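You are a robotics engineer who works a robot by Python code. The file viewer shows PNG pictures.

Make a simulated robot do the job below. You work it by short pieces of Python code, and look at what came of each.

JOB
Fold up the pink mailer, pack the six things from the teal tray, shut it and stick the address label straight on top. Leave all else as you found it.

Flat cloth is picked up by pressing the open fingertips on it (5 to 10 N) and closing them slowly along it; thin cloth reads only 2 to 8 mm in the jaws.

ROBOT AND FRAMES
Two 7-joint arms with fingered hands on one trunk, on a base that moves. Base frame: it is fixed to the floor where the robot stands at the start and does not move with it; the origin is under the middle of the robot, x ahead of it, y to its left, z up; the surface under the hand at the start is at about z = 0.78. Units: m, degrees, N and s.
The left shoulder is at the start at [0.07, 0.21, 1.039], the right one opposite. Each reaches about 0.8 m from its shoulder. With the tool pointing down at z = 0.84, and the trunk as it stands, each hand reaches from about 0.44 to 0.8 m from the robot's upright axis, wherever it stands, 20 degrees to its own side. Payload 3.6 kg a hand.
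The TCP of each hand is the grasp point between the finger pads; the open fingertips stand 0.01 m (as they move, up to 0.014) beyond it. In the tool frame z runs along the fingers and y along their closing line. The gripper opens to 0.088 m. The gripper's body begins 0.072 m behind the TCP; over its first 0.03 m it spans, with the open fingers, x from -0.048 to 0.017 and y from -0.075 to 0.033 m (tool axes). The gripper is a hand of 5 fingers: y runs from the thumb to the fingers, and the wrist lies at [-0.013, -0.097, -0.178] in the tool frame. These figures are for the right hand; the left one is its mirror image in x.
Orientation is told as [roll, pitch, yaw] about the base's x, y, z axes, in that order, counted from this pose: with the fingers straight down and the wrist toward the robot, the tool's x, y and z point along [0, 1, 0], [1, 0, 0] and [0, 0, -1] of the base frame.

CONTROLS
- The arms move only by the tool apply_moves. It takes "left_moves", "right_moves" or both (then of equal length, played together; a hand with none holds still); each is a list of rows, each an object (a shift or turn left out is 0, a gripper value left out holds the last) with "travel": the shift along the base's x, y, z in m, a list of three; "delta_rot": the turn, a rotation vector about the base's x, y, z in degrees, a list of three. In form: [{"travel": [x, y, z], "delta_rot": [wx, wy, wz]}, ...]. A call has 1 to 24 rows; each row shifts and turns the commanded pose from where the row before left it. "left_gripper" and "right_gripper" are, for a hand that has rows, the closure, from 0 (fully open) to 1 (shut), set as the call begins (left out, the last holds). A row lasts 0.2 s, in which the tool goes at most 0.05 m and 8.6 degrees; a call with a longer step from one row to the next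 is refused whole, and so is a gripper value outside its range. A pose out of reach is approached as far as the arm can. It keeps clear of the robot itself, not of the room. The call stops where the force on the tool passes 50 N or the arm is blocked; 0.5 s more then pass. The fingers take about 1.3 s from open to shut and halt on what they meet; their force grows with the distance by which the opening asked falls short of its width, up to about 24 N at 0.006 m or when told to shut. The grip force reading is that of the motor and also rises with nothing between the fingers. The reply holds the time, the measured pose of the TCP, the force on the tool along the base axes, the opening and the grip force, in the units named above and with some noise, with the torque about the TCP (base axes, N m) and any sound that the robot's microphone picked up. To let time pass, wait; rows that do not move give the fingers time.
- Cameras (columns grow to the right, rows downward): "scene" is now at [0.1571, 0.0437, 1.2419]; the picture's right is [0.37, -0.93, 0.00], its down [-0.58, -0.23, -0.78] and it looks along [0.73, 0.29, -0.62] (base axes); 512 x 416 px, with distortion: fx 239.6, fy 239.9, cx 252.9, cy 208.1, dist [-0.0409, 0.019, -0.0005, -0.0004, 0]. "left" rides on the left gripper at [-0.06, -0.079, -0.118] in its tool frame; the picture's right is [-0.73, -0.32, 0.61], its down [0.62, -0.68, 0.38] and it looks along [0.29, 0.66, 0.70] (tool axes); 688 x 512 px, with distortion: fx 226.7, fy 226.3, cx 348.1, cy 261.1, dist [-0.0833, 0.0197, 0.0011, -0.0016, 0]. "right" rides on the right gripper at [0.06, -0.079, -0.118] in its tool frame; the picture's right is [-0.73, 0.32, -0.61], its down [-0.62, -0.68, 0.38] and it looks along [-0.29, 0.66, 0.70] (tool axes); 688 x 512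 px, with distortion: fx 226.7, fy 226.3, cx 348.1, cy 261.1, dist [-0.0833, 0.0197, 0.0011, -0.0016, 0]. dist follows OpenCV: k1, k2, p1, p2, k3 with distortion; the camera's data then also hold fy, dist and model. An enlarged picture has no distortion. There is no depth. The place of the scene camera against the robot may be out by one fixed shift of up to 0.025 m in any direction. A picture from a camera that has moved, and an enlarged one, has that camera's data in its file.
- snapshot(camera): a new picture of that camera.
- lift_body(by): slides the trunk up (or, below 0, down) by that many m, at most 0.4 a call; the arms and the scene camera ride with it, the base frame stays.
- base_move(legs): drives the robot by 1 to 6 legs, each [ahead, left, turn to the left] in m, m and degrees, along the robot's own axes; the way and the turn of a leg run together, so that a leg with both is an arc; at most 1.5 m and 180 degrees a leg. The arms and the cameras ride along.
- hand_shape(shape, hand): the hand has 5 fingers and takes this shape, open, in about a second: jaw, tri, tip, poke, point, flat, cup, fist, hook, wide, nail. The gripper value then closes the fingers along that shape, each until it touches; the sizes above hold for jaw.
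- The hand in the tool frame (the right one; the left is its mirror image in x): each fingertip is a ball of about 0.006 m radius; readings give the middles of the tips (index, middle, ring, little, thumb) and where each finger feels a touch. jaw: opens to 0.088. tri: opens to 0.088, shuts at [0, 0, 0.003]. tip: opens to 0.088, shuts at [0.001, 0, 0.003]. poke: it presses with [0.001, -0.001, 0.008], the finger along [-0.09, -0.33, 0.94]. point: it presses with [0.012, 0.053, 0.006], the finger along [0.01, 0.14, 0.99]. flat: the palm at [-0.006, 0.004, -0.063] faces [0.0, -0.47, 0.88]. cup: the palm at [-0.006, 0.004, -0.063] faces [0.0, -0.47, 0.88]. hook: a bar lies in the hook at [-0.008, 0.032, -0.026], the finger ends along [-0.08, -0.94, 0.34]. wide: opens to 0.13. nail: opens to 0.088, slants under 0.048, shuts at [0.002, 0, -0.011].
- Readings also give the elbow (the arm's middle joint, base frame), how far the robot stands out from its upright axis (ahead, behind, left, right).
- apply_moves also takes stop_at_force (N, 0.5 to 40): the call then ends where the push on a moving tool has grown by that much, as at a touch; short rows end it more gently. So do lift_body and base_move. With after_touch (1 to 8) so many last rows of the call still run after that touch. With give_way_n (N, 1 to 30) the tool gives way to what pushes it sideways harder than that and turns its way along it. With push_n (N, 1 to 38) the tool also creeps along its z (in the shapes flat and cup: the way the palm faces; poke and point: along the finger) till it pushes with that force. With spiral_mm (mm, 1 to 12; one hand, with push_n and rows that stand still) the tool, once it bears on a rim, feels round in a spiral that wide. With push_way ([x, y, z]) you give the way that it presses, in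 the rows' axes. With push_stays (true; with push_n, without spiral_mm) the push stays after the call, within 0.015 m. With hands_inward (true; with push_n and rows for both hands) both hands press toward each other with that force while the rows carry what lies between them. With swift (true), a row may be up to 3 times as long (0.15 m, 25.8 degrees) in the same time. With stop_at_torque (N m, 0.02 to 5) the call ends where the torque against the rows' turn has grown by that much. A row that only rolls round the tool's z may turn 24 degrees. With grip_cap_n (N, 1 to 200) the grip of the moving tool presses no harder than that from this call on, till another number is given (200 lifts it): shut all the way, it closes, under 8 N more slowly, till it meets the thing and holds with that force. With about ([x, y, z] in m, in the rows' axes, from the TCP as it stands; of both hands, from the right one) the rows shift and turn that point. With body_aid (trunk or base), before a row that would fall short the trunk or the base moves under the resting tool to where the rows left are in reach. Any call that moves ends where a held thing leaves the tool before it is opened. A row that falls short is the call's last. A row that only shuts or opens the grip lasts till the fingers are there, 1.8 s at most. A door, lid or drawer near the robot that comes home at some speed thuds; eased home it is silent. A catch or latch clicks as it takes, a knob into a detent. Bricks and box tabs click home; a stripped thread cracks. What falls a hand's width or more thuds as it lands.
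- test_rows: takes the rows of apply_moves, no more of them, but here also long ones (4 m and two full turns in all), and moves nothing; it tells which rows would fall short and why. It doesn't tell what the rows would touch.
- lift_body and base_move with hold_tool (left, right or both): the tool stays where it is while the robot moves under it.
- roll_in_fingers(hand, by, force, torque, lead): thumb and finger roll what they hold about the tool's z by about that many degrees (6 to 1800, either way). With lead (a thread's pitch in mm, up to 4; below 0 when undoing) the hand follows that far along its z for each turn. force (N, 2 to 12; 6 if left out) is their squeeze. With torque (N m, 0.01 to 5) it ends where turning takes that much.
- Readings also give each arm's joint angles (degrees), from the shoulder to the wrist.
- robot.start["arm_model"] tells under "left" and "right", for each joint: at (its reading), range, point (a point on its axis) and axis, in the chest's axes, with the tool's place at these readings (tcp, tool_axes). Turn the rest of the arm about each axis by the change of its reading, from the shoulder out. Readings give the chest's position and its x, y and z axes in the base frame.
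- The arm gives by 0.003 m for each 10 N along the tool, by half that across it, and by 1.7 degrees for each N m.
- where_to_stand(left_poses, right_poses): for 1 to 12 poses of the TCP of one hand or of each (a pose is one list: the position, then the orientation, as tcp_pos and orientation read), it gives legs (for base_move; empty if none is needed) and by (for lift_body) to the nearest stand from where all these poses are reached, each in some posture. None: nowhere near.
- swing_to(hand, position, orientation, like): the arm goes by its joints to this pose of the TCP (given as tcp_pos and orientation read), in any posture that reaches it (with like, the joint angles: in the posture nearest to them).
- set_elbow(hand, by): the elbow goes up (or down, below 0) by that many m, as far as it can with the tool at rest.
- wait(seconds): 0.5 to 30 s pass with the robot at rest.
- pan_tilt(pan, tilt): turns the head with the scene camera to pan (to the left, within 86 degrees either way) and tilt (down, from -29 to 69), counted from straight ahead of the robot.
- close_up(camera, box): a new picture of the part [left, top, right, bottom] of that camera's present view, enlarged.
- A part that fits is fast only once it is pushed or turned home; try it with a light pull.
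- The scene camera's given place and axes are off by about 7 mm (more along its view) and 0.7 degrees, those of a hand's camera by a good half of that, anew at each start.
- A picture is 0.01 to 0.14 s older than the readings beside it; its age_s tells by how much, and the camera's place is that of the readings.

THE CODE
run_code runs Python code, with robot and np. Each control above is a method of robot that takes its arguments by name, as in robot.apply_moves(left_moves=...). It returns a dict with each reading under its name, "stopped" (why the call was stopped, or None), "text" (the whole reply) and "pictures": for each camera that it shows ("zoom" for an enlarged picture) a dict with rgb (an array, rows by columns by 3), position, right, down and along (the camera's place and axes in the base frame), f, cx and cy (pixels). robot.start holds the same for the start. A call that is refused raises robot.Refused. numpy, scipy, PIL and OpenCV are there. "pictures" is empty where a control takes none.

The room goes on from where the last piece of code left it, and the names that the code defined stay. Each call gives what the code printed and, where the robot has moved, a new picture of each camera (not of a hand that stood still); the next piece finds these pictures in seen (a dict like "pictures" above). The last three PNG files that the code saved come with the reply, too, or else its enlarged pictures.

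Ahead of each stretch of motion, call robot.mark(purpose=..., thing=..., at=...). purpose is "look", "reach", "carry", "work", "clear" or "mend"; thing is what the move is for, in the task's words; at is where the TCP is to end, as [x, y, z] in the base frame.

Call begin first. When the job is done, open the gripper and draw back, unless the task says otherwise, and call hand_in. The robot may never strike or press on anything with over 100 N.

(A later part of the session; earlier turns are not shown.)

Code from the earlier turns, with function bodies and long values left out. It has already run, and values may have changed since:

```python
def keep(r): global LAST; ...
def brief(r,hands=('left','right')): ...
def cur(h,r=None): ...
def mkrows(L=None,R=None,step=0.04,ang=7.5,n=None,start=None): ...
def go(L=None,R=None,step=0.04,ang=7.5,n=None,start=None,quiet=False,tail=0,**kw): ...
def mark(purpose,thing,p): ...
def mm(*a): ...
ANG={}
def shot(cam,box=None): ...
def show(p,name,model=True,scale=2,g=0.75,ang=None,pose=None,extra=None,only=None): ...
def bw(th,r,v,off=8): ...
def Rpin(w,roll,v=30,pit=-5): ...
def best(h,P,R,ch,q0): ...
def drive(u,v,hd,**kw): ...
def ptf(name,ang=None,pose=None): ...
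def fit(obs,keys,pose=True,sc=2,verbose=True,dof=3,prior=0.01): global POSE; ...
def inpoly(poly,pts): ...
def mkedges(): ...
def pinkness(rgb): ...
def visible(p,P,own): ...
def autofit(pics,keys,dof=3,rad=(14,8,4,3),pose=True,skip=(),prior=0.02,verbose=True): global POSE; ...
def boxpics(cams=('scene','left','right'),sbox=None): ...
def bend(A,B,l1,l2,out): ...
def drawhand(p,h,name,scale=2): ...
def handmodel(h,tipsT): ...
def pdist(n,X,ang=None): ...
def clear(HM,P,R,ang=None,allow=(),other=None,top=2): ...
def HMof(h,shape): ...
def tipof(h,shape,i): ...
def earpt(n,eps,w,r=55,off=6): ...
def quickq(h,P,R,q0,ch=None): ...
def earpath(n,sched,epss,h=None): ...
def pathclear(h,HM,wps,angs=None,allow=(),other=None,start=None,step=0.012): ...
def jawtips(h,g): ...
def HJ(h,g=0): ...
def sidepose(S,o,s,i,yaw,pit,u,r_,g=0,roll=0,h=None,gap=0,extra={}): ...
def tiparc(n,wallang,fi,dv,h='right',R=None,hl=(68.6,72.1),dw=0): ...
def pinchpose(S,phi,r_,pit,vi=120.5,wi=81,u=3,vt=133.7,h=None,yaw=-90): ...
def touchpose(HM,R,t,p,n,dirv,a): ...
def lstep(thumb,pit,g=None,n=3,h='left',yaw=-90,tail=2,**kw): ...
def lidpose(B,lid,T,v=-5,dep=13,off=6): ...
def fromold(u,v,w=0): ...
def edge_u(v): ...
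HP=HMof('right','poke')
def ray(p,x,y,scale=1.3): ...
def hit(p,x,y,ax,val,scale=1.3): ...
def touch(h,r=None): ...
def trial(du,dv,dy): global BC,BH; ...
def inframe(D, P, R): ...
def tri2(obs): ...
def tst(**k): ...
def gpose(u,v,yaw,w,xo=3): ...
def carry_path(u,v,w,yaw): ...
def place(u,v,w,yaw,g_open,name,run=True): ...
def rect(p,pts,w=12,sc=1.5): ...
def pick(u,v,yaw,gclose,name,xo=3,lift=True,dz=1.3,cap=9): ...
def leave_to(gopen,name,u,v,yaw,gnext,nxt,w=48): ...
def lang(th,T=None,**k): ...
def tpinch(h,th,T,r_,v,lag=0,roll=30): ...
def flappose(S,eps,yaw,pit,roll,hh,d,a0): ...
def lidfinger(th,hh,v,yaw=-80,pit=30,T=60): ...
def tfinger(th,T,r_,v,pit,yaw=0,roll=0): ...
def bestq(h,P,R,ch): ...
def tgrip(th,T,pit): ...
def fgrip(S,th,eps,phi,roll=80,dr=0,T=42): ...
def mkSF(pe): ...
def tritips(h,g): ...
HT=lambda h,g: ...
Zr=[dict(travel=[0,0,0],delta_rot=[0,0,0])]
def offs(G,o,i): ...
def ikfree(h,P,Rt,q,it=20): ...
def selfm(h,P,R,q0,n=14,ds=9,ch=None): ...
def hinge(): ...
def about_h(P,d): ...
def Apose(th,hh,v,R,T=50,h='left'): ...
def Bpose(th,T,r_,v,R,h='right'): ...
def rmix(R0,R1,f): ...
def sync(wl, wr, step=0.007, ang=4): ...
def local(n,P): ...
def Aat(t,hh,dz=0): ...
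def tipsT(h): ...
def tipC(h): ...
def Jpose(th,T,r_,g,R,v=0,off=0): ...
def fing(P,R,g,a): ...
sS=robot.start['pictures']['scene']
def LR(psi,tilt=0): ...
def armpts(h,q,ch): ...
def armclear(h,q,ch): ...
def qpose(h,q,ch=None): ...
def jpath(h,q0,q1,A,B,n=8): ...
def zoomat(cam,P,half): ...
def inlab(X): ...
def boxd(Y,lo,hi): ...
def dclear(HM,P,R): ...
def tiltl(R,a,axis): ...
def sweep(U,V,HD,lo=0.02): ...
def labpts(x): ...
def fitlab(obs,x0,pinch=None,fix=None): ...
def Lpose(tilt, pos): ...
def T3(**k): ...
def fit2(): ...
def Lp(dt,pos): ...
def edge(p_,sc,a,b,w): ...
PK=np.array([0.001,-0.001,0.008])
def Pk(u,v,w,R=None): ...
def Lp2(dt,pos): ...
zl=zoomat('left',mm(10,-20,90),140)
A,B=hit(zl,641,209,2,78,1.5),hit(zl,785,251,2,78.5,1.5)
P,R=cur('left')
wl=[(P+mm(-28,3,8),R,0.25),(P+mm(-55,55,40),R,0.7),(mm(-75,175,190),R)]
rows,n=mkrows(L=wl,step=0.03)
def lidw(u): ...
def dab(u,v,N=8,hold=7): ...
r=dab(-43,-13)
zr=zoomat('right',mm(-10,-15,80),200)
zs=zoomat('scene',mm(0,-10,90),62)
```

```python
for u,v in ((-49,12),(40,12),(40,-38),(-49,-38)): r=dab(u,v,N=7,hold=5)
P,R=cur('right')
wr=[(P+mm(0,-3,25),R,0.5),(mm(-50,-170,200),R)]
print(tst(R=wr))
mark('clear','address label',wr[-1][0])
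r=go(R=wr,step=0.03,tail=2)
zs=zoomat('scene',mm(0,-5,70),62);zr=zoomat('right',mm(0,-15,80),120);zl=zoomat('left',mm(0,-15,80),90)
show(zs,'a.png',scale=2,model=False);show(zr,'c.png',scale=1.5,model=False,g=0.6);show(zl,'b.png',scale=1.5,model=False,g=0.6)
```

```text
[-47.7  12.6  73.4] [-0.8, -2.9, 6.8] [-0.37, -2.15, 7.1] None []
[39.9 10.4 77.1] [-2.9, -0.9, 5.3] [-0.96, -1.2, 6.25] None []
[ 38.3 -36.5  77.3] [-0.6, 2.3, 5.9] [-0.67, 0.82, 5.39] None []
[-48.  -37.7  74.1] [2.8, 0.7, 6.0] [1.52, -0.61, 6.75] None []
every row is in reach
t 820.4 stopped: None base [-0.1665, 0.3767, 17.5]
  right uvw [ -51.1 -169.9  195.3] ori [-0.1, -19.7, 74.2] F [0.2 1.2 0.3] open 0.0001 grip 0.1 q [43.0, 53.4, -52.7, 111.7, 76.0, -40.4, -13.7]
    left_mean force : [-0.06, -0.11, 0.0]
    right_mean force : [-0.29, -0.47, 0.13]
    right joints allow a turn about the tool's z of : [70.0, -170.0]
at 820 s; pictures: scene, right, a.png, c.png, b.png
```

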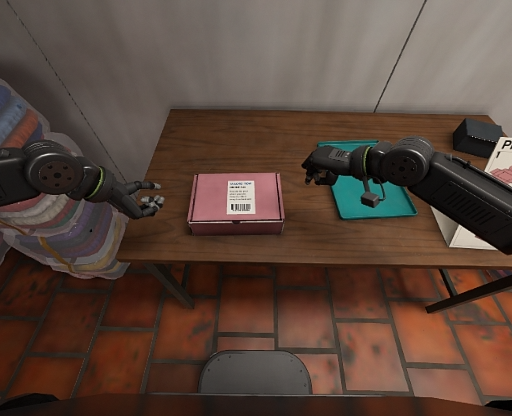

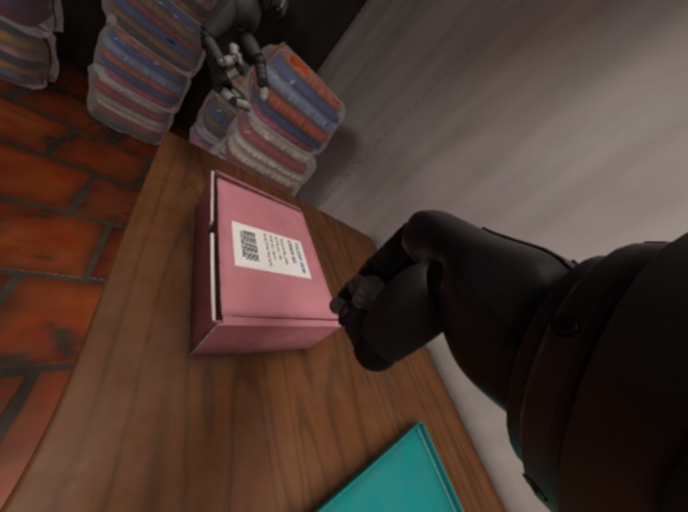

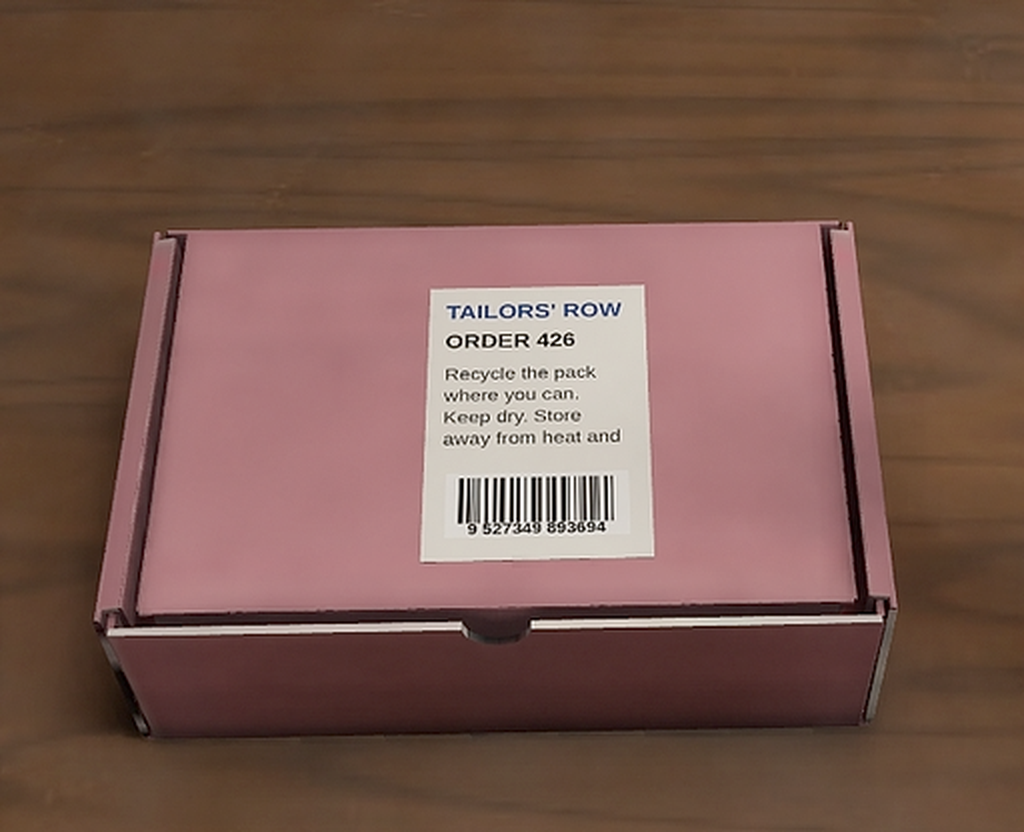

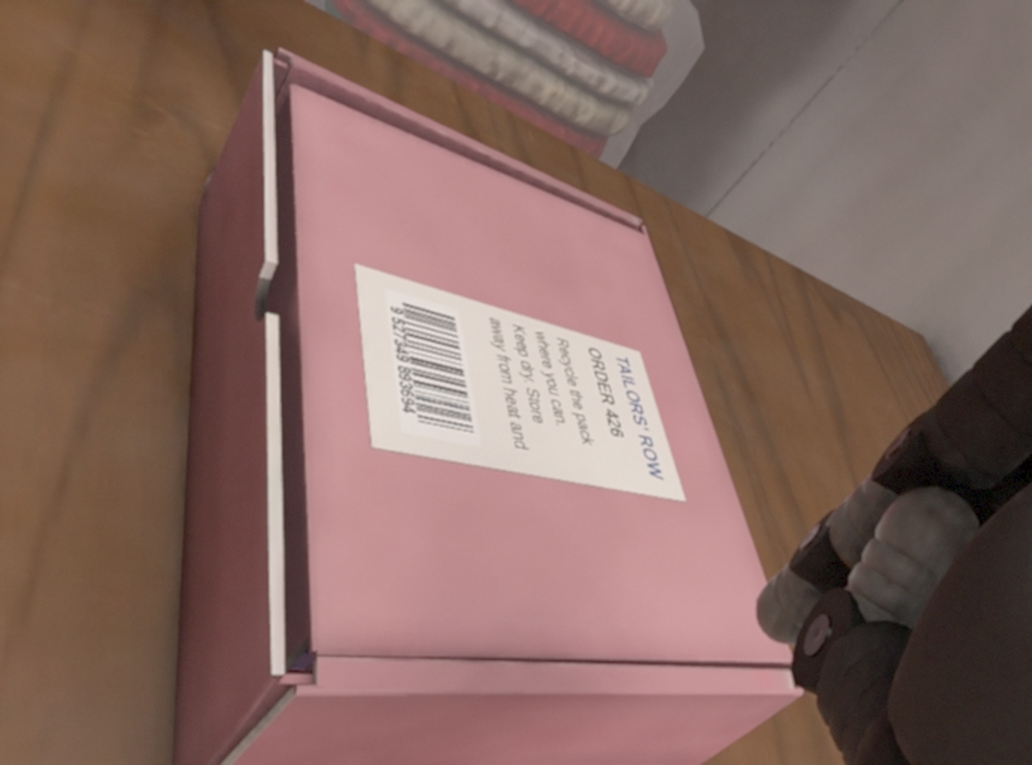

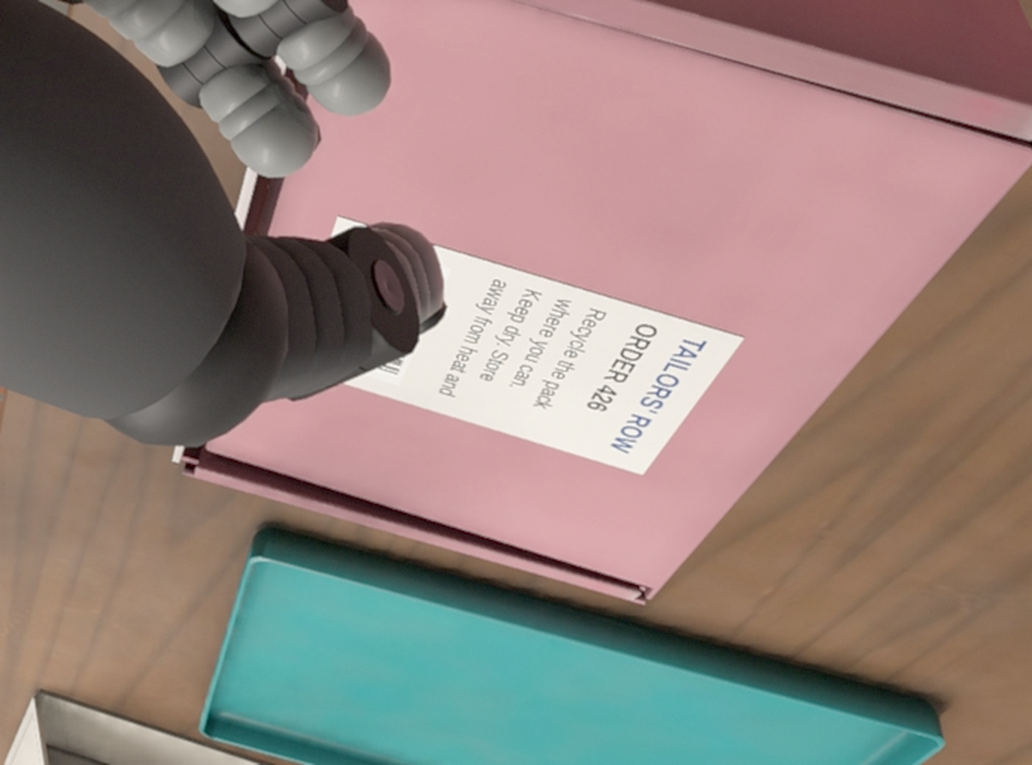

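```python
mark('clear','mailer',cur('right')[0])
r=keep(robot.hand_shape(shape='jaw',hand='right'))
r=keep(robot.apply_moves(left_moves=Zr*2,left_gripper=0.0,grip_cap_n=200))
r=keep(robot.wait(seconds=3));brief(r,['left','right'])
print('label far',edge(zs,2,(430,288),(644,284),78),'near',edge(zs,2,(420,561),(655,556),74))
print('lid back',edge(zs,2,(187,231),(820,223),79),'front',edge(zs,2,(138,614),(856,601),73))
ps=shot('scene');show(ps,'a.png',scale=2,model=False)
zs2=zoomat('scene',mm(0,-5,70),62);show(zs2,'b.png',scale=2,model=False)
print('change',np.abs(zs2['rgb'][100:380,40:460].astype(float)-zs['rgb'][100:380,40:460]).mean())
print('tray start',[hit(sS,*q,2,15,2)[:2] for q in ((390,540),(603,543),(578,371),(431,369))])
print('tray now  ',[hit(ps,*q,2,15,2)[:2] for q in ((683,435),(834,429),(760,281),(636,284))])
print('card start',hit(sS,667,642,2,-2.7,2),'now',hit(ps,899,493,2,-2.7,2))
```

```text
t 830.6 stopped: None base [-0.1665, 0.3768, 17.5]
  left uvw [-73.6 169.7 187.5] ori [32.6, 59.3, -166.4] F [-0.2  1.3 -0.5] open 0.0823 grip 0.0 q [95.6, 73.9, -115.1, 118.9, 93.2, -42.8, -169.6]
  right uvw [ -51.2 -169.8  195.2] ori [-0.1, -19.7, 74.2] F [ 0.1  0.3 -0.2] open 0.0832 grip 0.0 q [43.0, 53.4, -52.7, 111.7, 75.9, -40.4, -13.7]
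    left_mean force : [-0.02, -0.09, 0.03]
    right_mean force : [0.03, -0.07, -0.12]
label far (array([53.9, 25.3]), array([ 54.5, -50.9]), np.float64(0.5), np.float64(76.2)) near (array([-59.7,  24.5]), array([-59.2, -51.8]), np.float64(0.4), np.float64(76.3))
lid back (array([ 81.9, 114.3]), array([  81.9, -115.8]), np.float64(-0.0), np.float64(230.1)) front (array([-77.6, 113.8]), array([ -77.1, -115.9]), np.float64(0.1), np.float64(229.7))
change 1.7335374149659863
tray start [array([ -31.1, -318.8]), array([ -23.7, -558.2]), array([ 329.8, -554.7]), array([ 323.9, -304.2])]
tray now   [array([ -38.2, -305.9]), array([ -31.9, -532.9]), array([ 300.9, -530.6]), array([ 296.2, -295.6])]
card start [-124.6 -611.3   -2.7] now [-128.7 -594.8   -2.7]
at 831 s; pictures: scene, right, left, a.png, b.png
```

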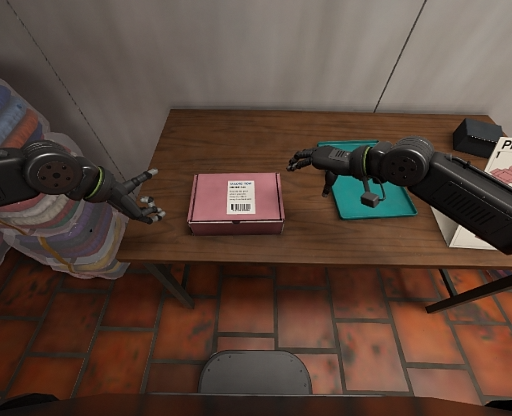

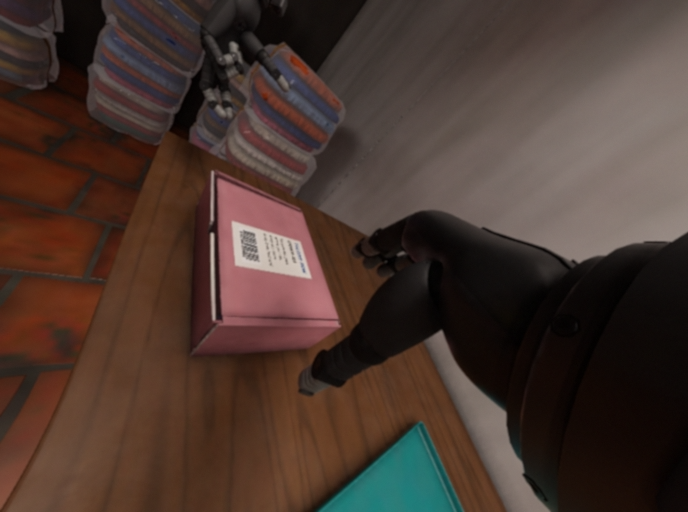

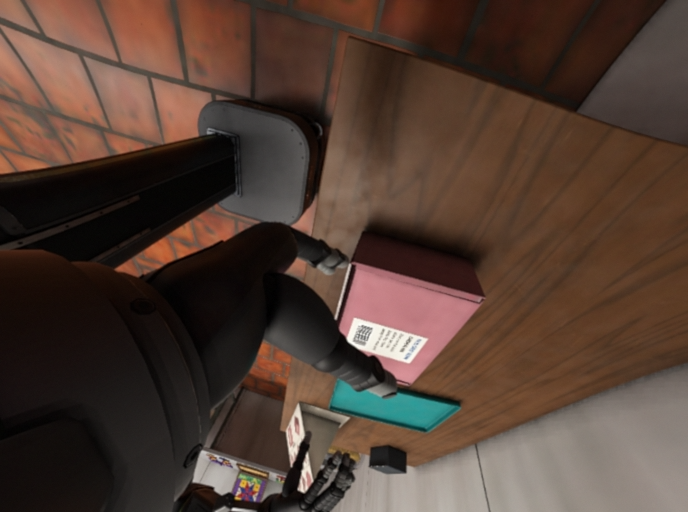

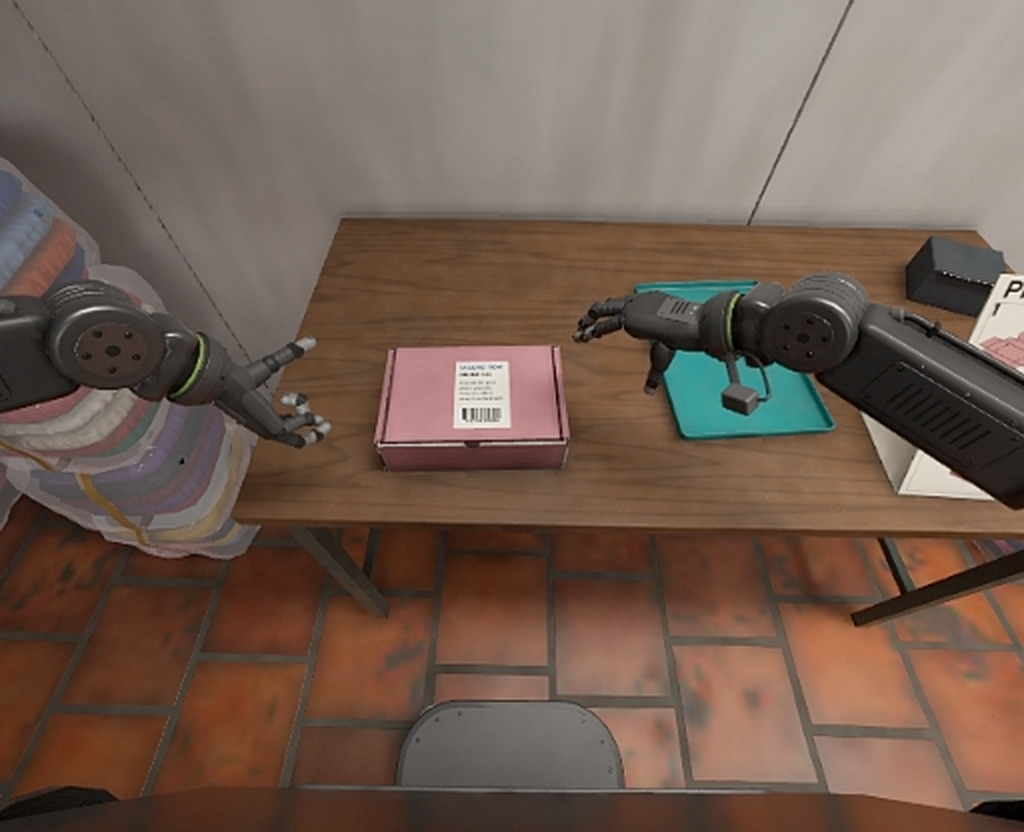

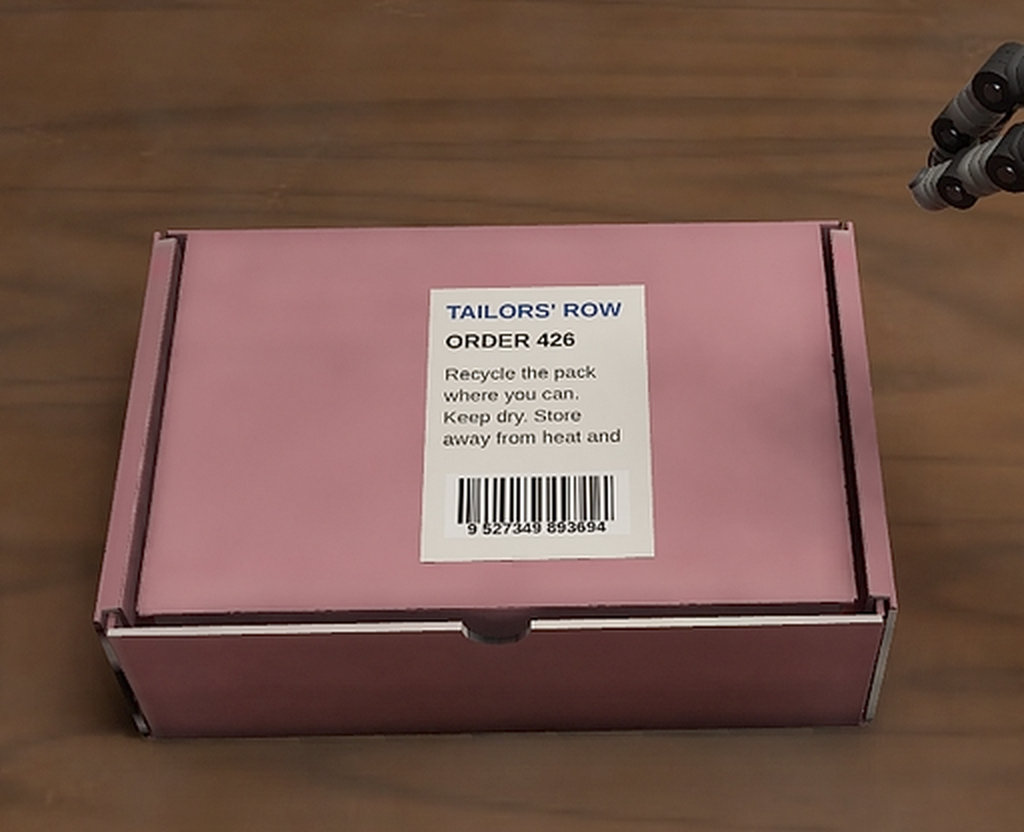

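Request:
hand_in()

```text
Handed in.
```

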